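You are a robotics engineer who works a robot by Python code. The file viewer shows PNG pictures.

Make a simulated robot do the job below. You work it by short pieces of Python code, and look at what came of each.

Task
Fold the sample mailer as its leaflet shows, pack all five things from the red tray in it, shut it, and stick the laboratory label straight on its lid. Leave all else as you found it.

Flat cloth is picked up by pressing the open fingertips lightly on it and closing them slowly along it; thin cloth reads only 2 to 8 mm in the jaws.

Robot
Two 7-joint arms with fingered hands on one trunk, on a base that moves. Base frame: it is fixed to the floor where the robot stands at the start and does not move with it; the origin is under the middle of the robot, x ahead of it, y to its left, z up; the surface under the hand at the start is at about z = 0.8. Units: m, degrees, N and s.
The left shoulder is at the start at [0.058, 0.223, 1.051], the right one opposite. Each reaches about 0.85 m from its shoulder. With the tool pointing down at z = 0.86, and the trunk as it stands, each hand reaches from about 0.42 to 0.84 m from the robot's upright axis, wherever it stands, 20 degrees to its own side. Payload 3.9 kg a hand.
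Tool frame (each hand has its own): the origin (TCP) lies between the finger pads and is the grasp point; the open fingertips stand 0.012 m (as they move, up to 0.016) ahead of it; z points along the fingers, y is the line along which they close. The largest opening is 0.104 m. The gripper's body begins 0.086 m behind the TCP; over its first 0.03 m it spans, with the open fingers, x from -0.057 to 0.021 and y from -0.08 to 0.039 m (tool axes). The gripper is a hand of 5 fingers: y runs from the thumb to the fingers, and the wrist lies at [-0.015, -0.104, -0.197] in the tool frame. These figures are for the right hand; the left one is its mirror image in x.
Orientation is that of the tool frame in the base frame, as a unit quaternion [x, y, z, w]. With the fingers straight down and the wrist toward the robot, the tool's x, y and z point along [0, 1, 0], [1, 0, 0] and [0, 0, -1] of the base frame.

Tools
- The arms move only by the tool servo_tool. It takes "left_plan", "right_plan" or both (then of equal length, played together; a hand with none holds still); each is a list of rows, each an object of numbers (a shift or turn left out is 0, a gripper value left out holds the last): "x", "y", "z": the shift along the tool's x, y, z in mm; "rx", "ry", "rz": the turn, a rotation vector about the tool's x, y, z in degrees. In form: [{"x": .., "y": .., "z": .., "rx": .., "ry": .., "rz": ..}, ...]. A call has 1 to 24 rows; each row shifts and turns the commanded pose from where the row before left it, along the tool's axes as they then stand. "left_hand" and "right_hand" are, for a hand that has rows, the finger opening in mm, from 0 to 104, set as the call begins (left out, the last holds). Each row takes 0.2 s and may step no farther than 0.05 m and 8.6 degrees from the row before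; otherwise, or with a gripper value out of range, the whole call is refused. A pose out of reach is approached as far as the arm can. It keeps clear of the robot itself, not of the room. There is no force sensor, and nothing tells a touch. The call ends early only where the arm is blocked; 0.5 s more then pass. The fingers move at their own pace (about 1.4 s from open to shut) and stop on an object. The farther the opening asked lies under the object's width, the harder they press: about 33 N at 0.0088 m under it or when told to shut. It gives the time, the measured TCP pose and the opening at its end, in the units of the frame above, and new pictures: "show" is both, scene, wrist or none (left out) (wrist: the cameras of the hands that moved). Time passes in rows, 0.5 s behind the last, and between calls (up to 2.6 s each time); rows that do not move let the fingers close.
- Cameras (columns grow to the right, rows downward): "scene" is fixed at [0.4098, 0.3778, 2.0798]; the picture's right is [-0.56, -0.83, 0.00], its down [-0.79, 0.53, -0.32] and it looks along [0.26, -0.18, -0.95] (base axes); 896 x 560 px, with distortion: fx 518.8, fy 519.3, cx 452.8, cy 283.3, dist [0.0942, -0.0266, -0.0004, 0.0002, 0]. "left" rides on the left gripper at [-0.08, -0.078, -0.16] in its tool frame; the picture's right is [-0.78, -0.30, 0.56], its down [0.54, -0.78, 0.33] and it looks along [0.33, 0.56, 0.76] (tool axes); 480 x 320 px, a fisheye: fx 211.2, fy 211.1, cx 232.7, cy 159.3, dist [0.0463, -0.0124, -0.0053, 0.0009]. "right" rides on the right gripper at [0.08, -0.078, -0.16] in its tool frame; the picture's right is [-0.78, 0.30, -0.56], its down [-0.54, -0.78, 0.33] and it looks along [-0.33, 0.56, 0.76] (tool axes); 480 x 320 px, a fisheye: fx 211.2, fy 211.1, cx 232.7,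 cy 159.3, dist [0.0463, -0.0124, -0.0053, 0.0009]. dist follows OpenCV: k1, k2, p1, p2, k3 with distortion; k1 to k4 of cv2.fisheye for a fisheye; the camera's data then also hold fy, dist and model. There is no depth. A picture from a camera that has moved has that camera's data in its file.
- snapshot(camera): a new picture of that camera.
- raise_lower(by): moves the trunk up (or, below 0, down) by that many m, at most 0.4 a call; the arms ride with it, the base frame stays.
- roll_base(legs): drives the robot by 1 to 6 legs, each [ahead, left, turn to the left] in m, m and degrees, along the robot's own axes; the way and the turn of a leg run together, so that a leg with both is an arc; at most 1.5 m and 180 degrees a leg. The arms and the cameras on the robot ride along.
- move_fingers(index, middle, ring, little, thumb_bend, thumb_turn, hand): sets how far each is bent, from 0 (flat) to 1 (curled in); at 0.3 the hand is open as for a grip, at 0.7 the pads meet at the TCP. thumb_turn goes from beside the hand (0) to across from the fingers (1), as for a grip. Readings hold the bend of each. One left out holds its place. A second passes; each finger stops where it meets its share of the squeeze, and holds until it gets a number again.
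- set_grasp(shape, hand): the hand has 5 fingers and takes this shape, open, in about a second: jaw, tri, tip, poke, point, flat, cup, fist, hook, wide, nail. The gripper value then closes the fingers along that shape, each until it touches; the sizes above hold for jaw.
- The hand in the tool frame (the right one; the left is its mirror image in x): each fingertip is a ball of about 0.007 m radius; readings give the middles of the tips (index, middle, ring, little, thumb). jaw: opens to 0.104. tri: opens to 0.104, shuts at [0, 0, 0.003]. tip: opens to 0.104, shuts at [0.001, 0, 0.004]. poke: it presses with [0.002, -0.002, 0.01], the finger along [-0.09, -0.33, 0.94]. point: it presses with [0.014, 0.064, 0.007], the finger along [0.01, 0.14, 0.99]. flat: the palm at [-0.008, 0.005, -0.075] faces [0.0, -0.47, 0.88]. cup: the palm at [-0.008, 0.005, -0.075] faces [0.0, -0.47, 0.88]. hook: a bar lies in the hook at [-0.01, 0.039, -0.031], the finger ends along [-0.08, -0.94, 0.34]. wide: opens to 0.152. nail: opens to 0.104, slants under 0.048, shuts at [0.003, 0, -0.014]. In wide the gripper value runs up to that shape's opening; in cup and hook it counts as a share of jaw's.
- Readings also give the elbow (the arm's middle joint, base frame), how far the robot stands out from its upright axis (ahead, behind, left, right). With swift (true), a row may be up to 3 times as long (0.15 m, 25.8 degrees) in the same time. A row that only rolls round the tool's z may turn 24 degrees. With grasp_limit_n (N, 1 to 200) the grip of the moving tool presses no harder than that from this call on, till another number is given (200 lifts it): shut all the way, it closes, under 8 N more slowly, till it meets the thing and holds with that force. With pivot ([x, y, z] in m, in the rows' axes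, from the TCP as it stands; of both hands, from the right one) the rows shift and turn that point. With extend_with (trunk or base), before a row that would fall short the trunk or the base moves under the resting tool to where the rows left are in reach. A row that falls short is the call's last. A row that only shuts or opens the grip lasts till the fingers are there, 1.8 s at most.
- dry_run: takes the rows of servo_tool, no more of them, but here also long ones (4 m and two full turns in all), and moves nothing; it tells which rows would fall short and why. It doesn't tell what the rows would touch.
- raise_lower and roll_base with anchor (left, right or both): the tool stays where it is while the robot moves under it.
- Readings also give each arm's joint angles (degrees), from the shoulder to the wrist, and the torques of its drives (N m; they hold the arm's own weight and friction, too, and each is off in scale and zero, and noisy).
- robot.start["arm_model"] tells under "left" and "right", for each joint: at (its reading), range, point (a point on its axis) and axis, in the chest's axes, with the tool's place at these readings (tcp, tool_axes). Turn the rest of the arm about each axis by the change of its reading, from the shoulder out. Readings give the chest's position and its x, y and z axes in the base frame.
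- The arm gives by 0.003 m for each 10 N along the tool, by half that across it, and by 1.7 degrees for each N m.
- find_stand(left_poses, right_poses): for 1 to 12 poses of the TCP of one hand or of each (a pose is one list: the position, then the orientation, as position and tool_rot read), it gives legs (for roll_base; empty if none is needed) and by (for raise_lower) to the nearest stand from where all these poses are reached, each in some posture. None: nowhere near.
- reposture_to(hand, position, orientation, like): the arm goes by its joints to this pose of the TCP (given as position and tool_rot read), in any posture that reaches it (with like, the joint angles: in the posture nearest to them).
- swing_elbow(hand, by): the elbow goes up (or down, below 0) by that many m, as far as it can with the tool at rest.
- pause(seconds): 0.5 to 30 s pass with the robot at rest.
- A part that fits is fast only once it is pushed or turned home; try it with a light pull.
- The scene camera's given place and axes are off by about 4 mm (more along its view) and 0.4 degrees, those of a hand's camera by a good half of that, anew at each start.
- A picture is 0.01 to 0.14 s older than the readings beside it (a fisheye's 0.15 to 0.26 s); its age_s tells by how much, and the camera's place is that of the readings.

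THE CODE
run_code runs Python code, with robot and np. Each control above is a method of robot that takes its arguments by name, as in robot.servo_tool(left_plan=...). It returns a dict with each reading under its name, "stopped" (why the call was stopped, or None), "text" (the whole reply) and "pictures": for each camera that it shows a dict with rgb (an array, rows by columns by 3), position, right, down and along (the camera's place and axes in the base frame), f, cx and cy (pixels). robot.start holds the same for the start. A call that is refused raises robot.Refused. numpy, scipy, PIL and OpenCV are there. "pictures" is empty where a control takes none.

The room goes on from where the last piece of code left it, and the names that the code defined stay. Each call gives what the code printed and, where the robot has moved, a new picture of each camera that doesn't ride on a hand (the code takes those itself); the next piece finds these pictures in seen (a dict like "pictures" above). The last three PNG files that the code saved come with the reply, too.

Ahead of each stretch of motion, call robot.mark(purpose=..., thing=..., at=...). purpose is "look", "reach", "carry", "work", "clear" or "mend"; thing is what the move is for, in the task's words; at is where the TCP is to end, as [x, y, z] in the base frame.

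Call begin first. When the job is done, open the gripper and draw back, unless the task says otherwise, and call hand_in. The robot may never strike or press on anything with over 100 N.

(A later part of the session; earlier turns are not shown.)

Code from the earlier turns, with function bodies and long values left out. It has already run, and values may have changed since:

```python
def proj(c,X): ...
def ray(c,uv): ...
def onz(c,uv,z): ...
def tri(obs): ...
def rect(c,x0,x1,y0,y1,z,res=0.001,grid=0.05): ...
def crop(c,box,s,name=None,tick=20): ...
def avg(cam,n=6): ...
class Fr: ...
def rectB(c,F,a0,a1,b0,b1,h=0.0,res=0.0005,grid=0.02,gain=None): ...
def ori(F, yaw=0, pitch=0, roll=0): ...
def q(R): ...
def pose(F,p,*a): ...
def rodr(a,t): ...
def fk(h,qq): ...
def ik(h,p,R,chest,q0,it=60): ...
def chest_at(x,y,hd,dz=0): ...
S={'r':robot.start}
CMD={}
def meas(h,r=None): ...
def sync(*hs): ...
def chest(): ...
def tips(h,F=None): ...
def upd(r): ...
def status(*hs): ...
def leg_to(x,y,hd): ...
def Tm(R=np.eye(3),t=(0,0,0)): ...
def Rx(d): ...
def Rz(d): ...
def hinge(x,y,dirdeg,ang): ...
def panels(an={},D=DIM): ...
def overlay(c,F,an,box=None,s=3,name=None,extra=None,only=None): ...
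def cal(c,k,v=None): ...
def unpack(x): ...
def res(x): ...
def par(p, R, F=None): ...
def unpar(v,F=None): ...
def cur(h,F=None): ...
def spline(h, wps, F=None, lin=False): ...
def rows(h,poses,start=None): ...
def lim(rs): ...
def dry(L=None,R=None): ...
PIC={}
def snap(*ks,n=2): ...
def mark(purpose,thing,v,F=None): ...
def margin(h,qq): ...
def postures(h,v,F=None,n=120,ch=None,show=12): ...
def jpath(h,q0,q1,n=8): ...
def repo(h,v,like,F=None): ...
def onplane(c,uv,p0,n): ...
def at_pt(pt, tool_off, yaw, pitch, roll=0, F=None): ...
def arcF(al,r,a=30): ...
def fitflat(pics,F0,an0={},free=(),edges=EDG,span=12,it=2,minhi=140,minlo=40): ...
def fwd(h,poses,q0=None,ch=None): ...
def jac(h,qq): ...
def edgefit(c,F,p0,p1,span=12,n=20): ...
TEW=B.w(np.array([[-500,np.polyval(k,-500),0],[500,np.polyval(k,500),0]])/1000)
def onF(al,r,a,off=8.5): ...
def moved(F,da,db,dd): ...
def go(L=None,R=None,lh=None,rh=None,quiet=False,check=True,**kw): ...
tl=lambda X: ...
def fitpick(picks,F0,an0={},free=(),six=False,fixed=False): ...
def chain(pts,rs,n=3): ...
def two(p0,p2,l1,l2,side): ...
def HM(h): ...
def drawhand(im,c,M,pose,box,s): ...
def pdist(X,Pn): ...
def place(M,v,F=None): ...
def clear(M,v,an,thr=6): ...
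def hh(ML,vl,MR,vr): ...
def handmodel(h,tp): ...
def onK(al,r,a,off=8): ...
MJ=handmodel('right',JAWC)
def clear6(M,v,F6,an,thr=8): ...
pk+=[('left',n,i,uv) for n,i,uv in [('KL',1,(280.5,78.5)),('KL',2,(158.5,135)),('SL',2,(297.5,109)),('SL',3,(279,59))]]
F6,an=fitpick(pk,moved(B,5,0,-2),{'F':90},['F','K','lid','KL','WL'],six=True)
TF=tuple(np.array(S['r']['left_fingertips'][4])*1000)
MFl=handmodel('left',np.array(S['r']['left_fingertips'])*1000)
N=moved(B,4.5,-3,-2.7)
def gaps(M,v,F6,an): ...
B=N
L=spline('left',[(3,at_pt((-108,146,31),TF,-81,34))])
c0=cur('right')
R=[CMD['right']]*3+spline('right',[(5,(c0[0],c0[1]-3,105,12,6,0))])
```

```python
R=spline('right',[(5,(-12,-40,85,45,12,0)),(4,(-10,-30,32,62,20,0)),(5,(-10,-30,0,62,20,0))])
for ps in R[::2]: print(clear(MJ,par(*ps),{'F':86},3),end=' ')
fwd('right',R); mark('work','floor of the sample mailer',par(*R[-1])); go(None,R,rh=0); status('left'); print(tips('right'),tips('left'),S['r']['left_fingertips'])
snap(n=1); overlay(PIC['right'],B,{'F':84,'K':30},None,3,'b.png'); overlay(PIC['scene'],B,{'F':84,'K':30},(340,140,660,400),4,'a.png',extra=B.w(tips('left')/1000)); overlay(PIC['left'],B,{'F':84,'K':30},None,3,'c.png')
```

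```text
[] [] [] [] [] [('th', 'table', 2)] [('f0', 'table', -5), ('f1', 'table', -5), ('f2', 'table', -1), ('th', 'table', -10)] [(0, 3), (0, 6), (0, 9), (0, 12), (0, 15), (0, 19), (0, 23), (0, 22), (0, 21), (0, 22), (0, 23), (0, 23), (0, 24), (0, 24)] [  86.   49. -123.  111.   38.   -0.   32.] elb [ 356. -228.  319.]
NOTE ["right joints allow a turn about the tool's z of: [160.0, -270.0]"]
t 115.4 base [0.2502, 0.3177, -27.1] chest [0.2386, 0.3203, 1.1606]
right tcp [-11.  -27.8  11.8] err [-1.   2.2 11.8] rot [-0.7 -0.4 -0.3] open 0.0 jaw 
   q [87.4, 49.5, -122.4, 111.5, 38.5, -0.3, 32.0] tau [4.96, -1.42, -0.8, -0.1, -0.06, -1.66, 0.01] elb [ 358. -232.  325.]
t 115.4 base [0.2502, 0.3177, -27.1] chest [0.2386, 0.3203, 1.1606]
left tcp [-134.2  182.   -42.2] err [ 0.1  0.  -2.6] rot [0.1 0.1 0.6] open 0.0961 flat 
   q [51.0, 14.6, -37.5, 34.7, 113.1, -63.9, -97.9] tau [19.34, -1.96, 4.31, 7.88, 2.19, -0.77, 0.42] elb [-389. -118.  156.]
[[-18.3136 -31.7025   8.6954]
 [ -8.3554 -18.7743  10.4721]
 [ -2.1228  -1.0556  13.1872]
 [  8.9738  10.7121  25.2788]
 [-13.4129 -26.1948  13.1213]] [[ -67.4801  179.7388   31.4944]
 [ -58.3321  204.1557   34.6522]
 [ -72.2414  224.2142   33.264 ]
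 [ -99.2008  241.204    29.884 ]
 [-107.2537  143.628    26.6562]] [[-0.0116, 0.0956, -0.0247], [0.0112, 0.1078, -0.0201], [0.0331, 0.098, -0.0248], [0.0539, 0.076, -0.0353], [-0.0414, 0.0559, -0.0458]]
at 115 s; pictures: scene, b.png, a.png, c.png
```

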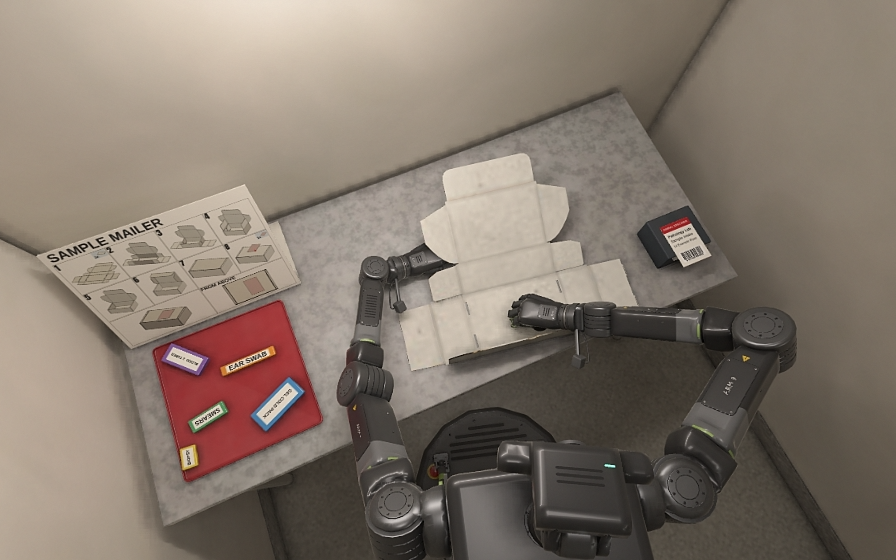

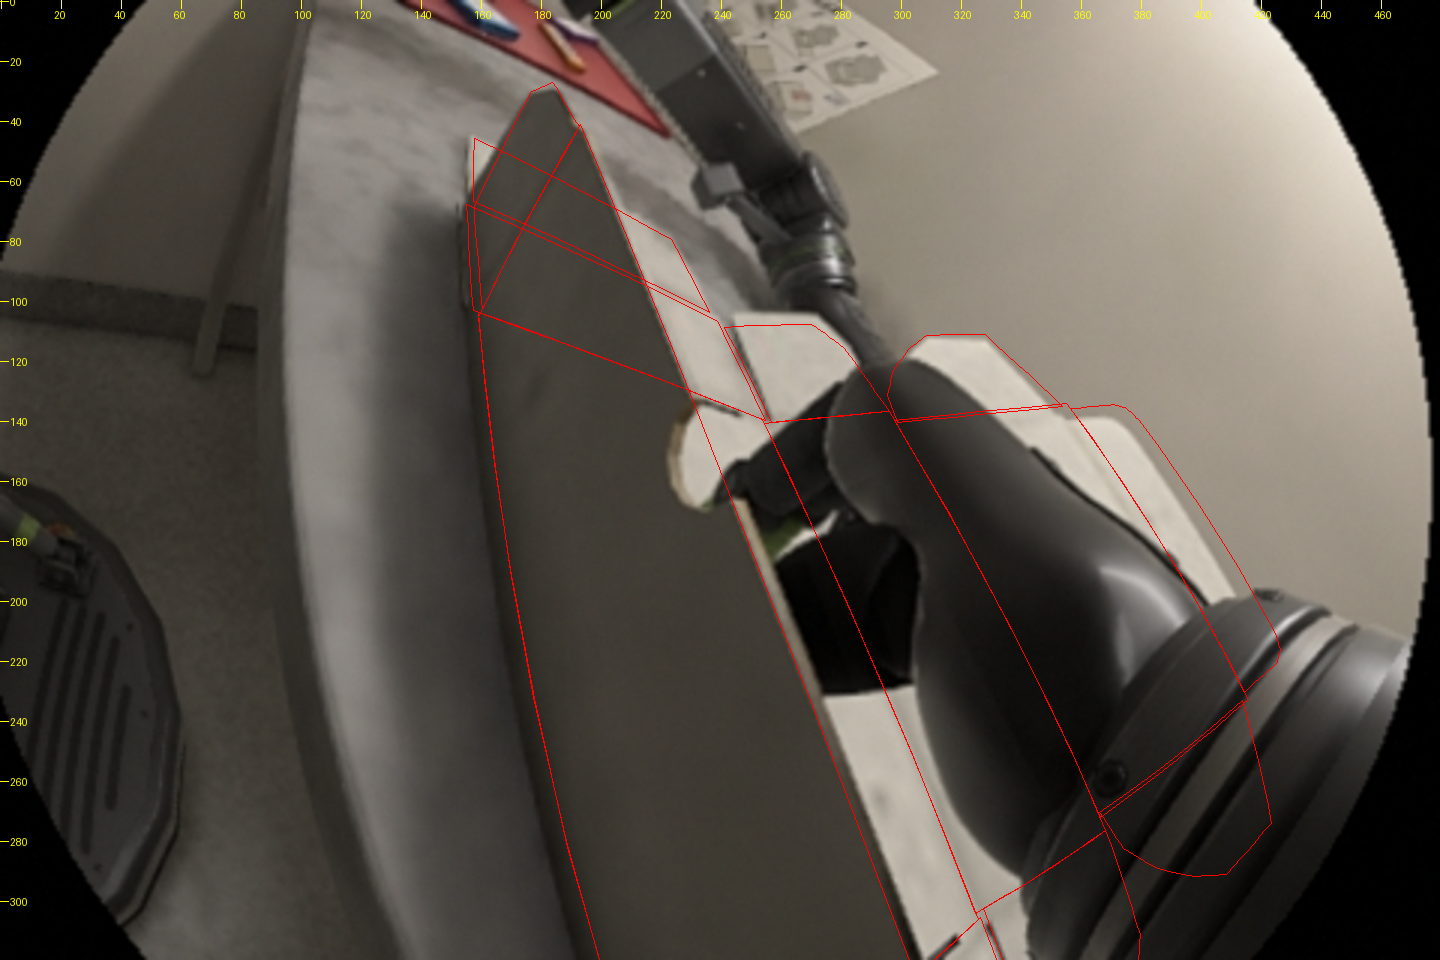

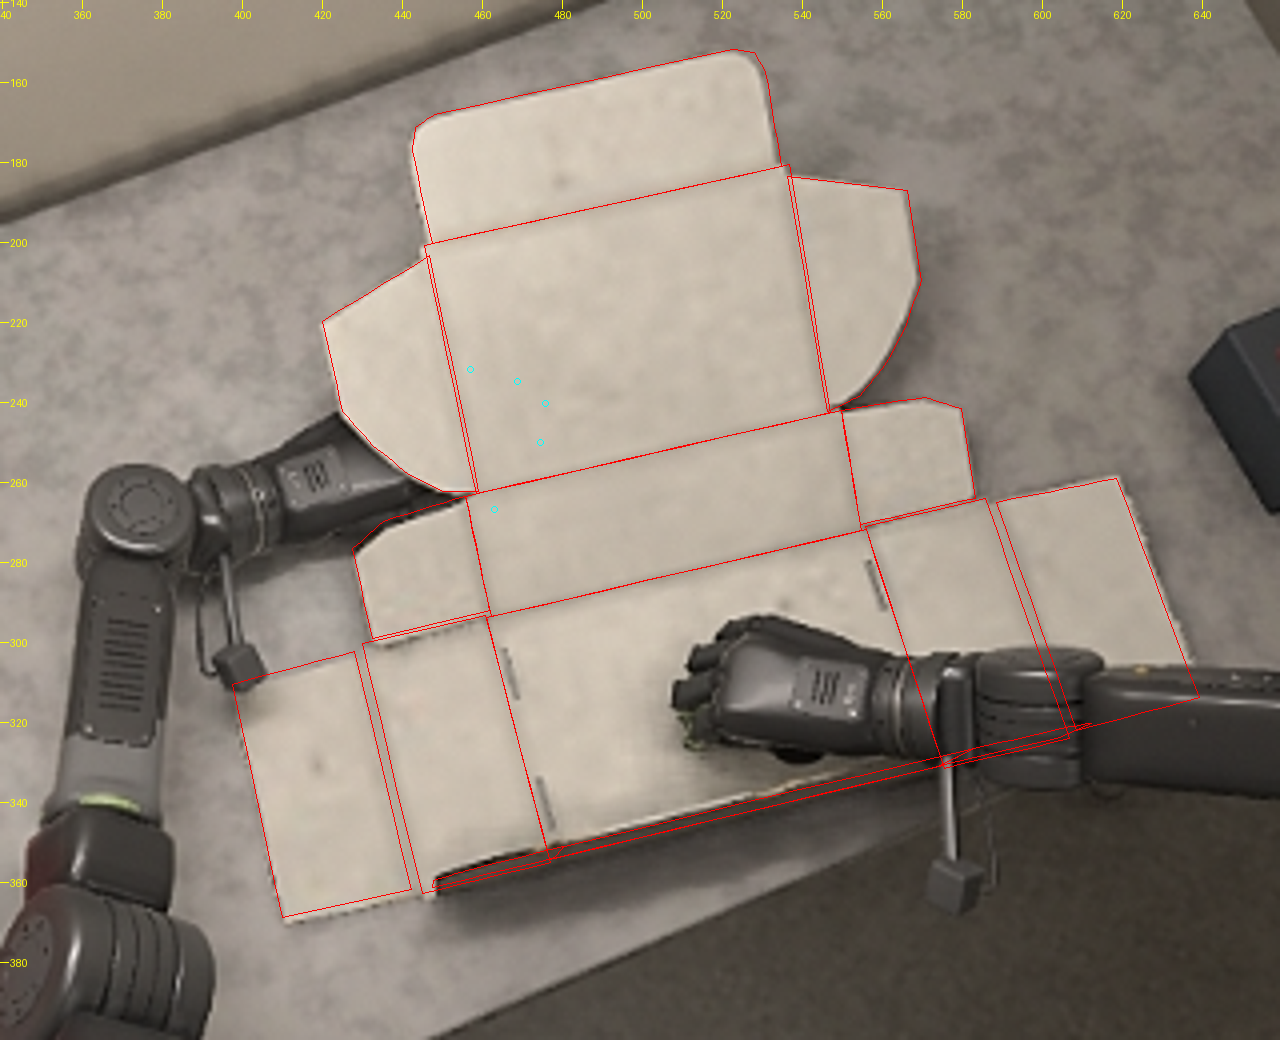

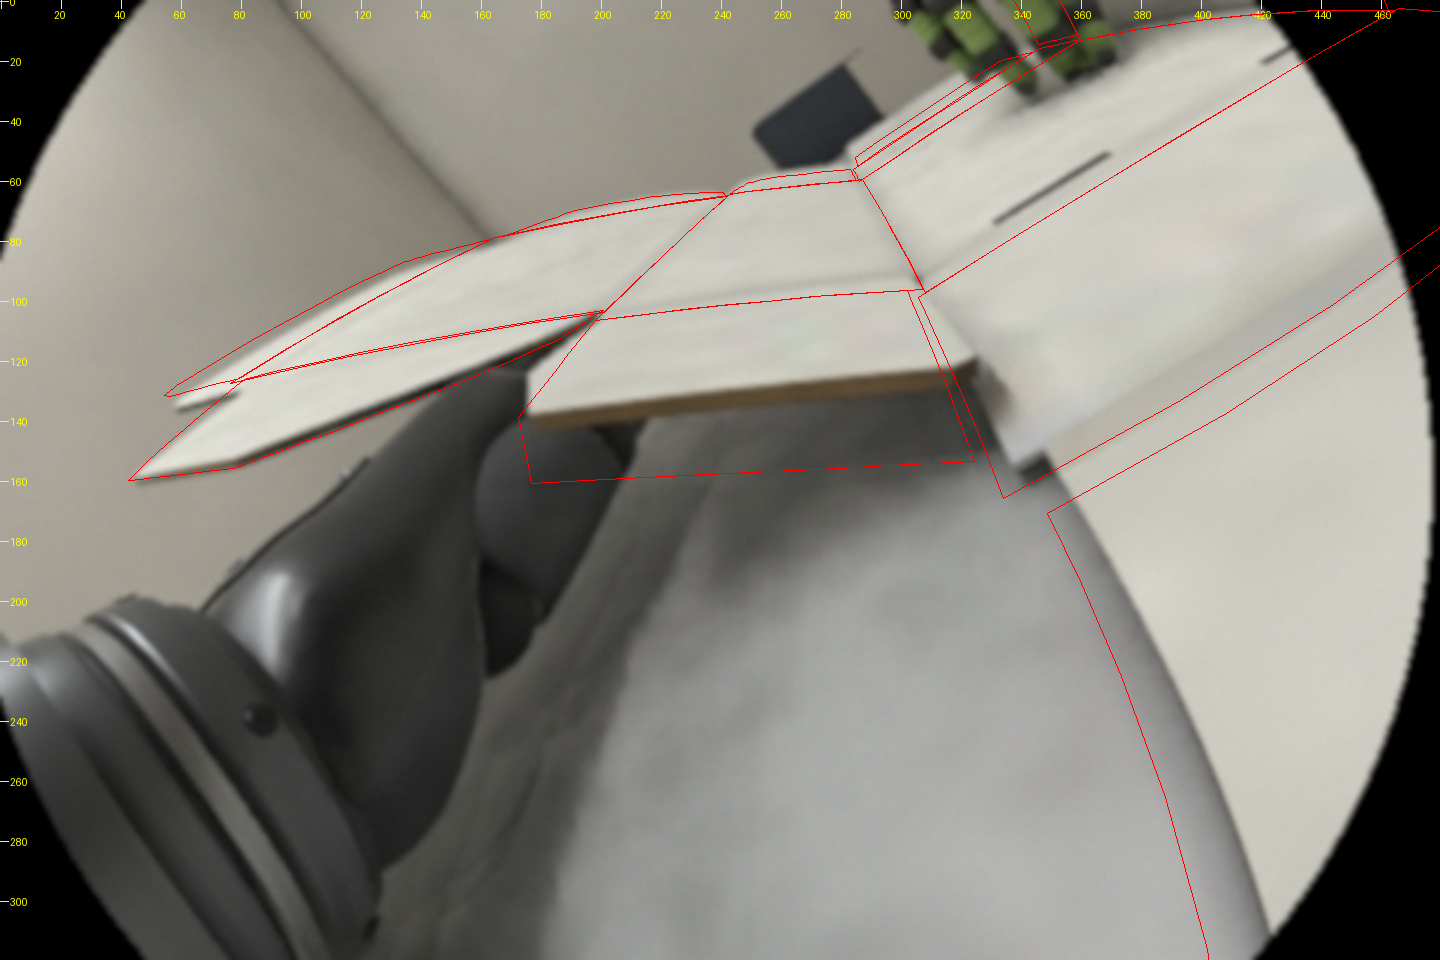

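```python
B=moved(B,1,-4,0)
arc=[(34,72,-106,-83,33),(42,72,-105,-86,31),(51,72,-104,-89,29),(60,72,-103,-92,27),(69,72,-102,-95,25),(78,72,-102,-97,23),(87,72,-102,-99,21),(96,72,-102,-100,20)]
arc2=[(104,72,-102,-100,20),(111,72,-102,-100,20),(117,72,-102,-100,20),(122,72,-102,-100,20),(126,72,-102,-100,20)]
mk=lambda A:[unpar(at_pt(onK(al,r,a,9),TF,yw,pi)) for al,r,a,yw,pi in A]
for (al,*_),ps in zip(arc+arc2,mk(arc+arc2)): print(al,clear(MFl,par(*ps),{'F':86,'K':al,'KL':7},2))
fwd('left',mk(arc+arc2)); print(cur('left'),par(*mk(arc)[0]))
c0=cur('right'); R=spline('right',[(2,(c0[0],c0[1],-2)+tuple(c0[3:]))])
mark('work','back wall of the sample mailer',par(*mk(arc)[-1])); go(mk(arc),R); print(tips('right'),tips('left'))
an={'F':84,'K':93,'KL':7}
snap(n=1); overlay(PIC['right'],B,an,None,3,'b.png'); overlay(PIC['scene'],B,an,(340,140,660,400),4,'a.png'); overlay(PIC['left'],B,an,None,3,'c.png')
```

```text
34 [('th', 'K', 0), ('th', 'KL', 1)]
42 [('th', 'K', 0), ('th', 'KL', 1)]
51 [('th', 'K', 0), ('th', 'KL', 1)]
60 [('th', 'K', 0), ('th', 'KL', 1)]
69 [('th', 'K', 0), ('th', 'KL', 2)]
78 [('th', 'K', 0)]
87 [('th', 'K', 0)]
96 [('th', 'K', 0)]
104 [('th', 'K', 0)]
111 [('th', 'K', 0)]
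117 [('th', 'K', 0)]
122 [('th', 'K', 0)]
126 [('th', 'K', 0)]
[(0, 31), (0, 32), (0, 34), (0, 37), (0, 39), (0, 41), (0, 41), (0, 41), (0, 42), (0, 43), (0, 44), (0, 44), (0, 45)] [ 50.  25. -49.  66. 103. -70. -77.] elb [-447. -125.  164.]
[-135.226   185.9398  -39.6131  -81.       34.        0.    ] [-132.1759  182.4068  -37.4479  -83.       33.        0.    ]
NOTE ["left joints allow a turn about the tool's z of: [40.0, -230.0]", "right joints allow a turn about the tool's z of: [160.0, -270.0]"]
t 117.4 base [0.2503, 0.3177, -27.1] chest [0.2383, 0.3204, 1.1605]
left tcp [-128.7  125.3    9.7] err [ 2.6 -2.5  0.8] rot [ 0.  -0.1 -0.3] open 0.0 flat 
   q [55.3, 20.7, -47.7, 55.3, 102.9, -74.1, -80.4] tau [15.5, -0.69, 4.23, 5.58, 1.09, -0.79, -0.03] elb [-418. -107.  178.]
right tcp [-12.  -23.9  11.6] err [-1.   2.1 13.6] rot [-0.9 -0.3 -0.3] open 0.0 jaw 
   q [87.4, 49.5, -122.5, 111.2, 38.5, 0.2, 32.1] tau [4.57, -1.18, -2.55, 0.09, -0.19, -2.23, -0.04] elb [ 355. -226.  326.]
[[-19.3818 -27.8414   8.5319]
 [ -9.4248 -14.9039  10.246 ]
 [ -3.1926   2.8234  12.9054]
 [  7.9454  14.619   24.9317]
 [-14.4667 -22.323   12.9284]] [[-50.425  100.3379  65.628 ]
 [-33.7256 120.609   65.4042]
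 [-40.6889 144.0239  66.4024]
 [-61.0919 168.6288  68.6843]
 [-98.6931  80.3255  74.0065]]
at 117 s; pictures: scene, b.png, a.png, c.png
```

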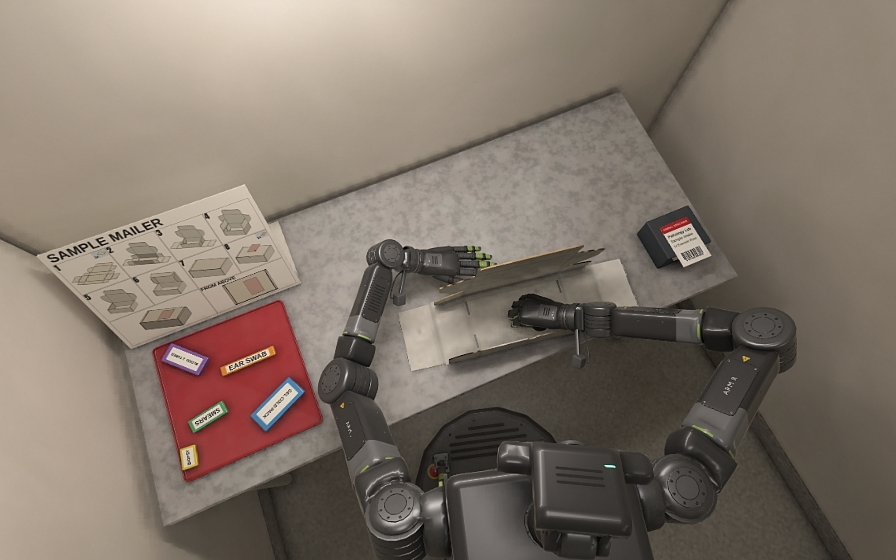

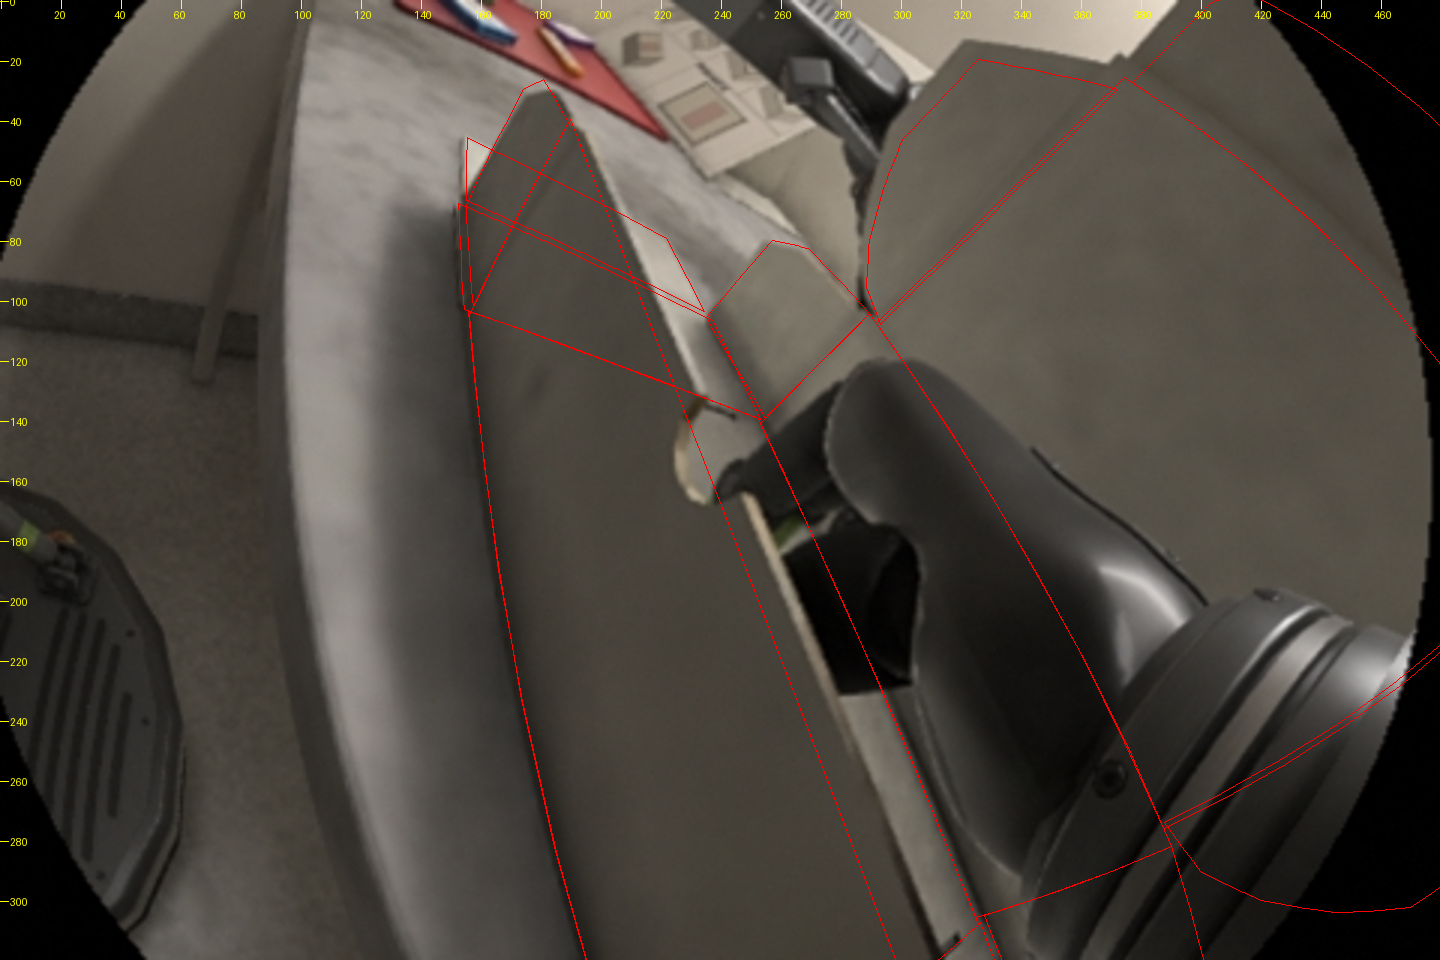

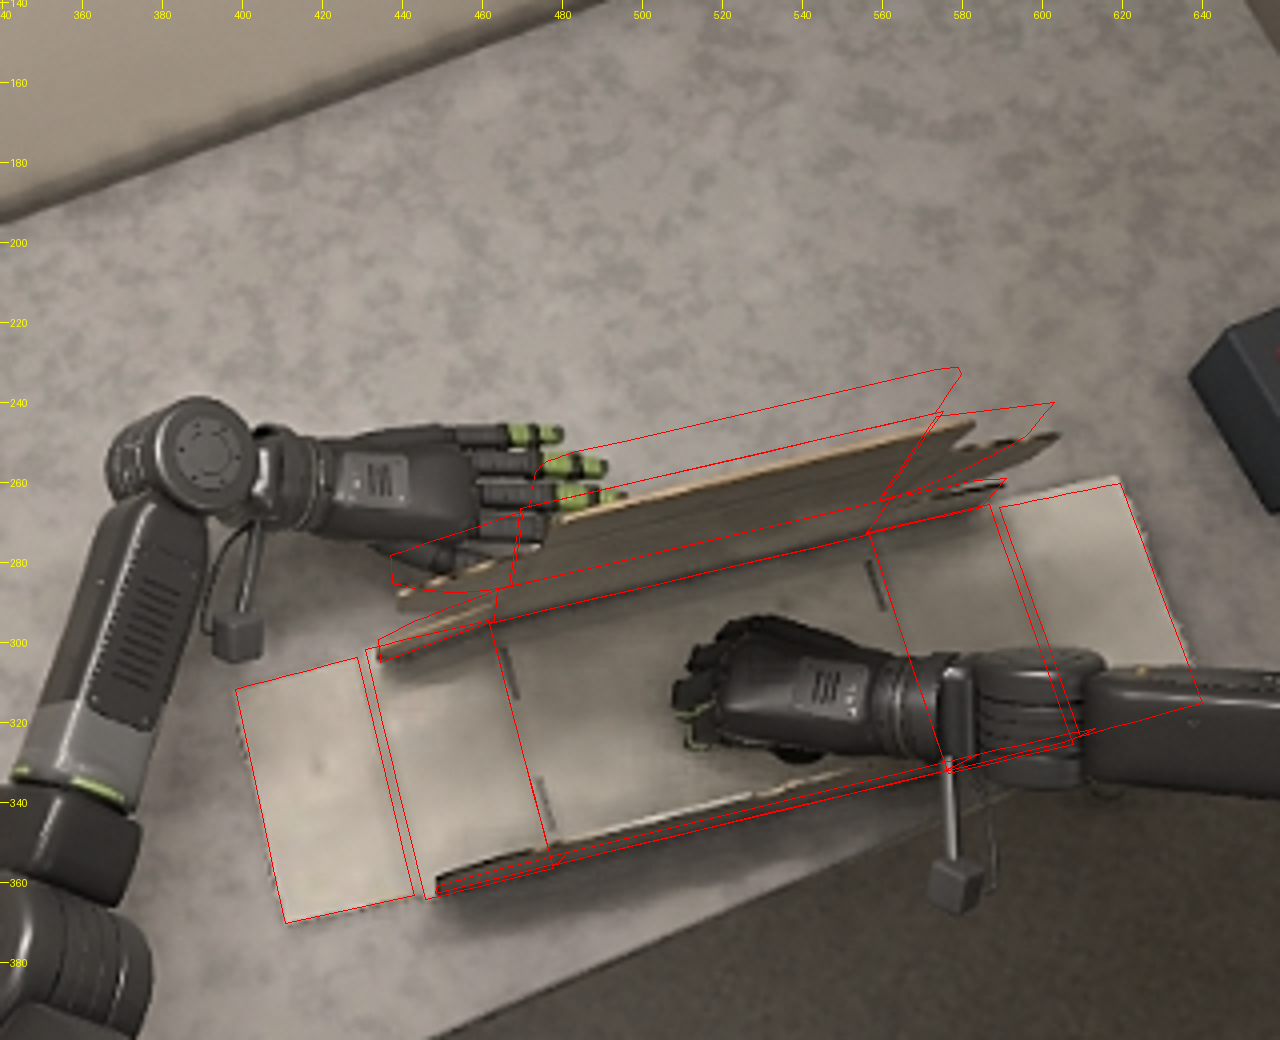

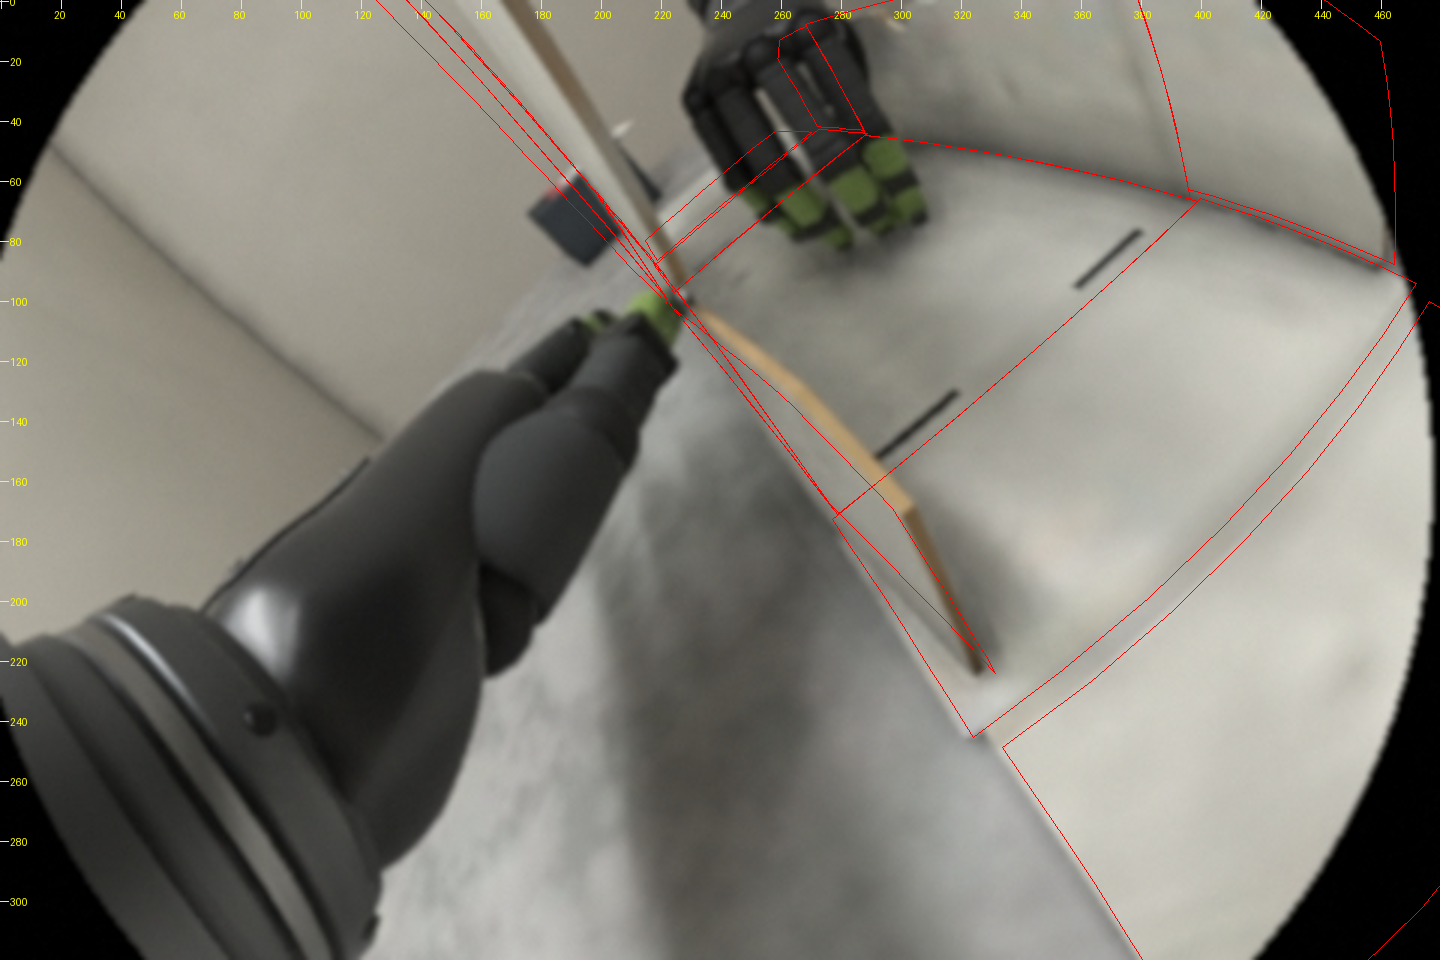

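```python
arc2=[(104,72,-102,-100,20),(110,72,-102,-100,20),(115,72,-102,-100,20),(118,72,-102,-100,20),(119.5,72,-102,-100,20)]
mark('work','back wall of the sample mailer',par(*mk(arc2)[-1])); go(mk(arc2),None); print(tips('left'))
an={'F':86,'K':120,'KL':7}
snap(n=1); overlay(PIC['scene'],B,an,(340,200,660,400),4,'a.png'); overlay(PIC['left'],B,an,None,3,'c.png')
back=[(112,72,-102,-100,20),(101,72,-102,-100,20),(90,72,-103,-99,20),(80,72,-106,-97,20)]
mark('clear','back wall of the sample mailer',par(*mk(back)[-1])); go(mk(back),None)
an={'F':86,'K':88,'KL':7}
snap(n=1); overlay(PIC['left'],B,an,None,3,'b.png')
```

```text
NOTE ["left joints allow a turn about the tool's z of: [100.0, -230.0]"]
t 119.0 base [0.2502, 0.3177, -27.1] chest [0.238, 0.322, 1.1608]
left tcp [-130.1   96.9    5.3] err [ 1.3 -1.8  1.8] rot [-0.2 -0.1 -0.2] open 0.0 flat 
   q [51.5, 24.7, -49.1, 64.9, 103.5, -70.8, -76.6] tau [13.3, 0.57, 4.27, 6.19, 1.05, -0.61, 0.0] elb [-444. -117.  166.]
[[ -52.0499   71.838    61.5778]
 [ -35.3082   92.0746   61.3971]
 [ -42.2275  115.5049   62.3381]
 [ -62.5892  140.1543   64.5064]
 [-102.2409   49.7162   69.3682]]
NOTE ["left joints allow a turn about the tool's z of: [30.0, -220.0]"]
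t 120.4 base [0.2502, 0.3177, -27.1] chest [0.2378, 0.3222, 1.1608]
left tcp [-138.2  143.7    5.4] err [-0.6 -2.5 -0.3] rot [0.1 0.  0.2] open 0.0 flat 
   q [56.6, 20.1, -47.8, 50.7, 103.4, -73.2, -82.3] tau [16.61, -0.73, 4.43, 5.61, 0.99, -0.07, 0.09] elb [-415.  -98.  187.]
at 121 s; pictures: scene, a.png, c.png, b.png
```

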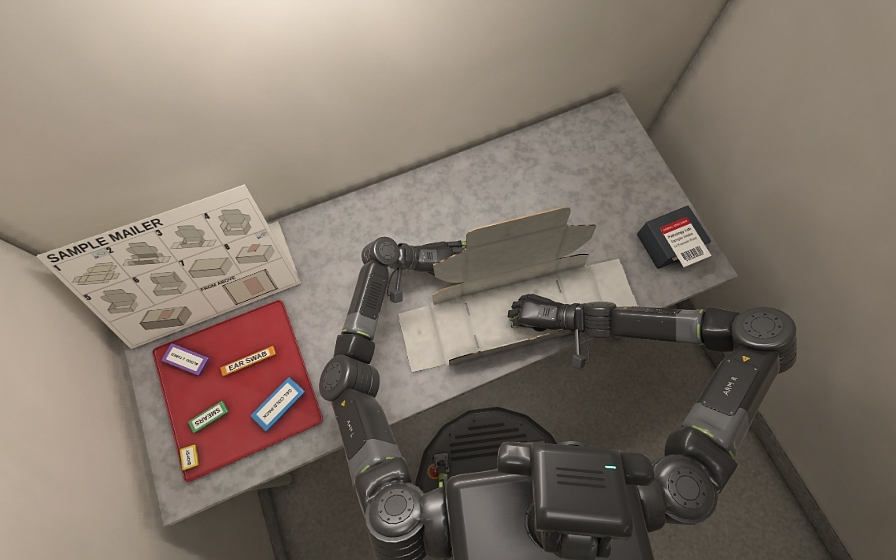

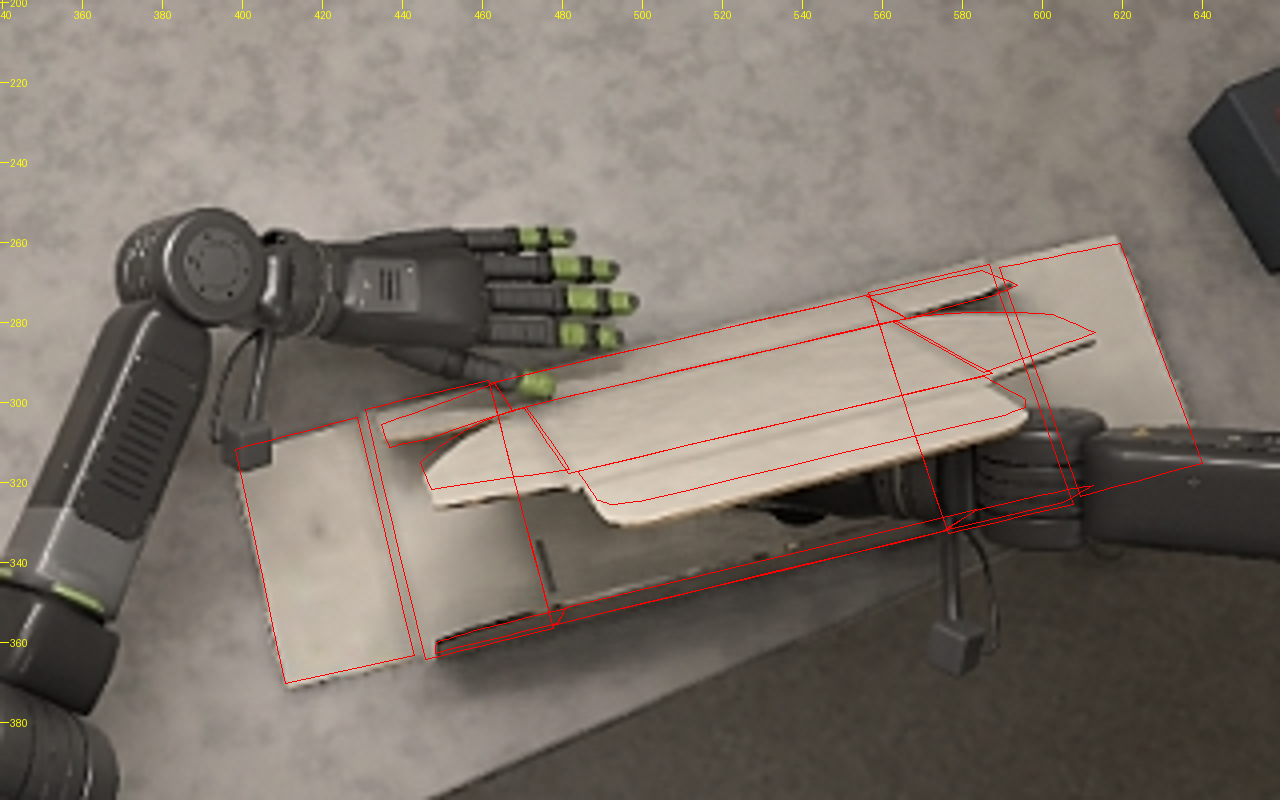

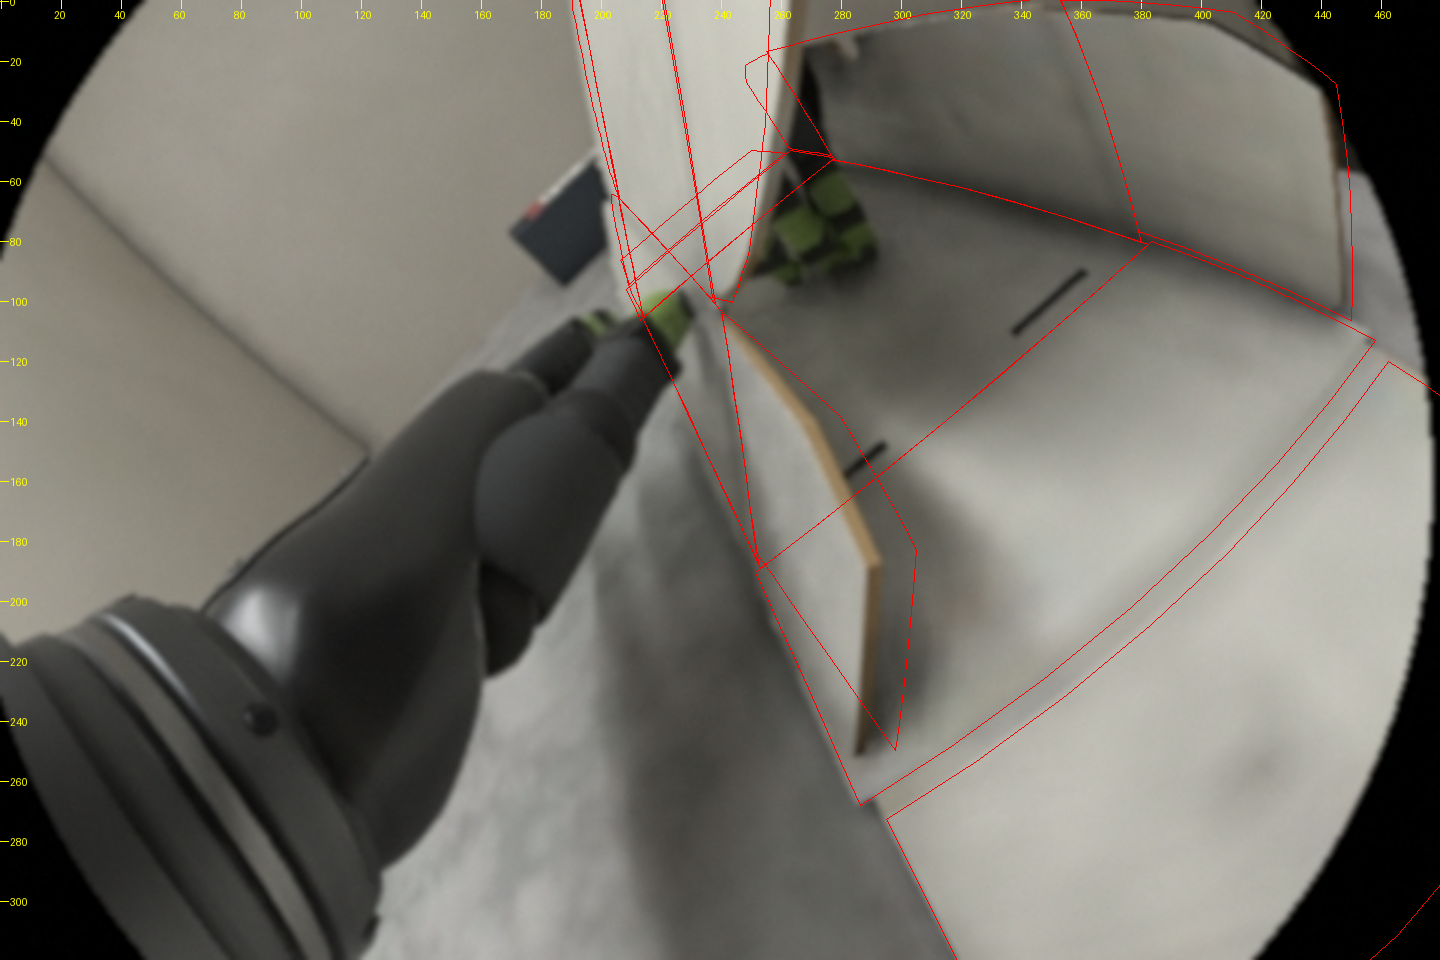

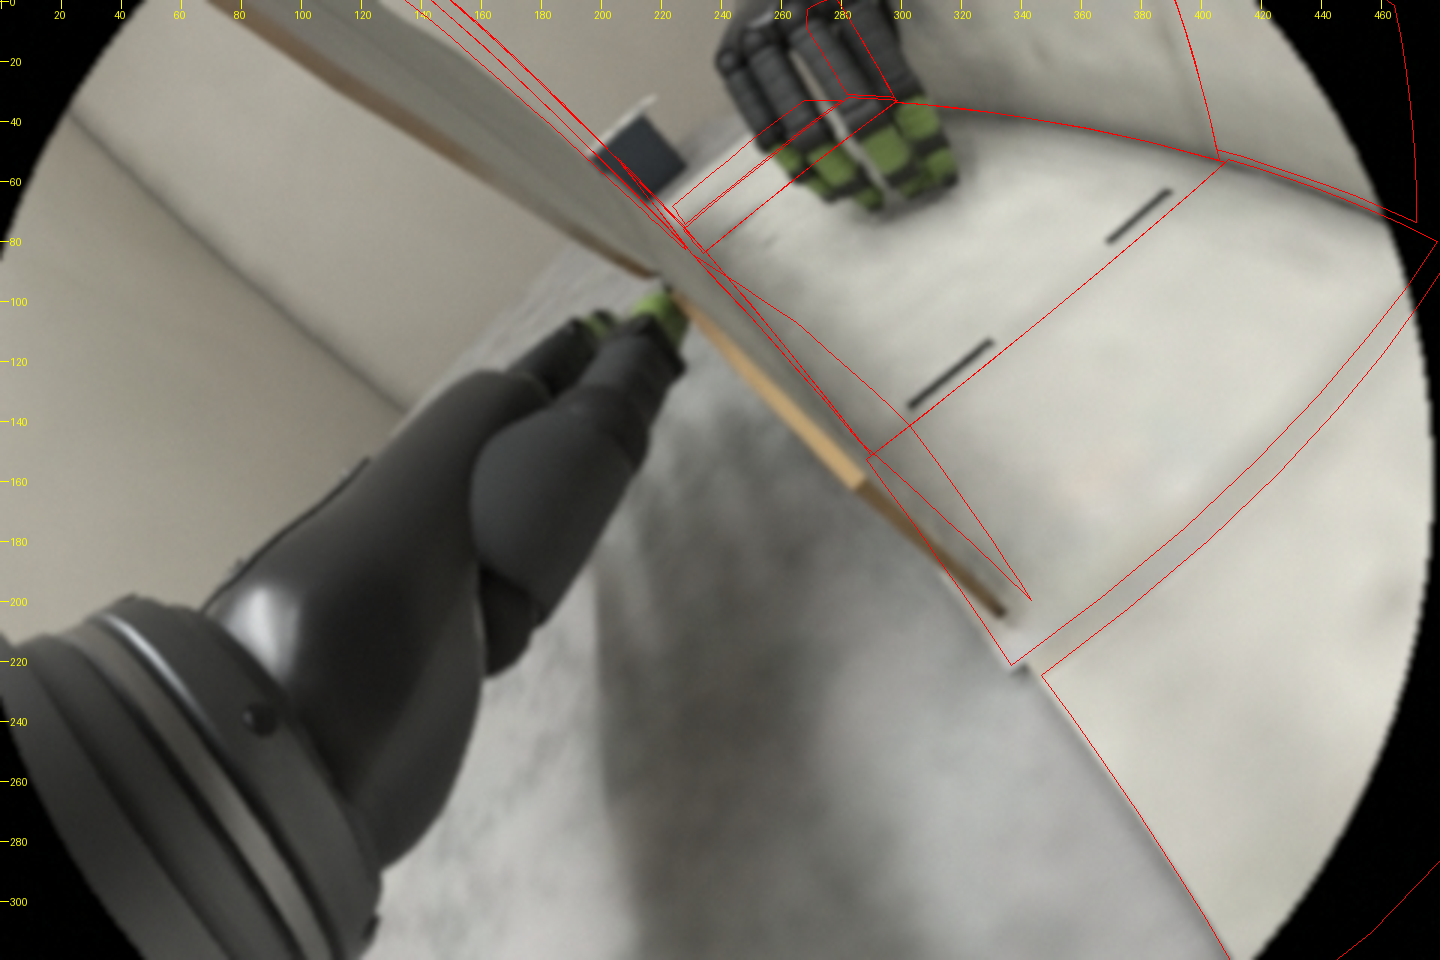

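```python
pk=[('left','KL',2,(286,161)),('left','KL',1,(333,204)),('left','KL',3,(250,128))]
fitpick(pk[:2],B,{'K':85,'KL':3},['K','KL'],fixed=True)
arc2=[(91,72,-103,-99,20),(103,72,-102,-100,20),(113,72,-102,-100,20),(120,72,-102,-100,20),(124,72,-102,-100,20)]
mark('work','back wall of the sample mailer',par(*mk(arc2)[-1])); go(mk(arc2)+[mk(arc2)[-1]]*10,None); status('right')
snap(n=1); overlay(PIC['left'],B,{'F':86,'K':125,'KL':3},None,3,'c.png')
back=[(115,72,-102,-100,20),(102,72,-102,-100,20),(89,72,-103,-99,20),(78,72,-108,-97,20),(72,72,-115,-95,20)]
mark('clear','back wall of the sample mailer',par(*mk(back)[-1])); go(mk(back),None)
an={'F':86,'K':88,'KL':3}
snap(n=1); overlay(PIC['left'],B,an,None,3,'b.png'); overlay(PIC['scene'],B,an,(380,180,660,400),5,'a.png')
```

```text
pose [0. 0. 0. 0. 0. 0.] deg -20.7 {'K': 85.1, 'KL': 1.2} res [1.8 4.6]
NOTE ["left joints allow a turn about the tool's z of: [100.0, -230.0]"]
t 124.3 base [0.2503, 0.3177, -27.1] chest [0.2383, 0.3219, 1.1608]
left tcp [-131.8   93.7    2.7] err [-0.5  0.1  1.6] rot [ 0.  -0.4 -1.1] open 0.0 flat 
   q [50.1, 24.9, -47.9, 66.3, 102.0, -70.7, -75.3] tau [11.9, -0.39, 2.46, 6.53, 0.97, -1.7, -0.23] elb [-449. -125.  165.]
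t 124.3 base [0.2503, 0.3177, -27.1] chest [0.2383, 0.3219, 1.1608]
right tcp [-11.8 -24.5  10.5] err [-0.8  1.5 12.5] rot [-1.1 -0.1 -0.3] open 0.0 jaw 
   q [87.2, 49.5, -122.4, 111.3, 38.5, 0.3, 32.0] tau [4.78, -0.5, -1.15, -1.72, -0.3, -2.44, -0.16] elb [ 358. -229.  325.]
NOTE ["left joints allow a turn about the tool's z of: [20.0, -210.0]"]
t 126.5 base [0.2503, 0.3177, -27.1] chest [0.2385, 0.3212, 1.1595]
left tcp [-148.5  153.6   -0.3] err [-0.3 -0.9 -2.4] rot [-0.1  0.   0.3] open 0.0 flat 
   q [56.9, 20.2, -47.3, 48.2, 103.9, -72.8, -83.7] tau [16.94, -0.37, 4.69, 5.38, 1.16, -0.11, 0.14] elb [-413. -100.  188.]
at 126 s; pictures: scene, c.png, b.png, a.png
```

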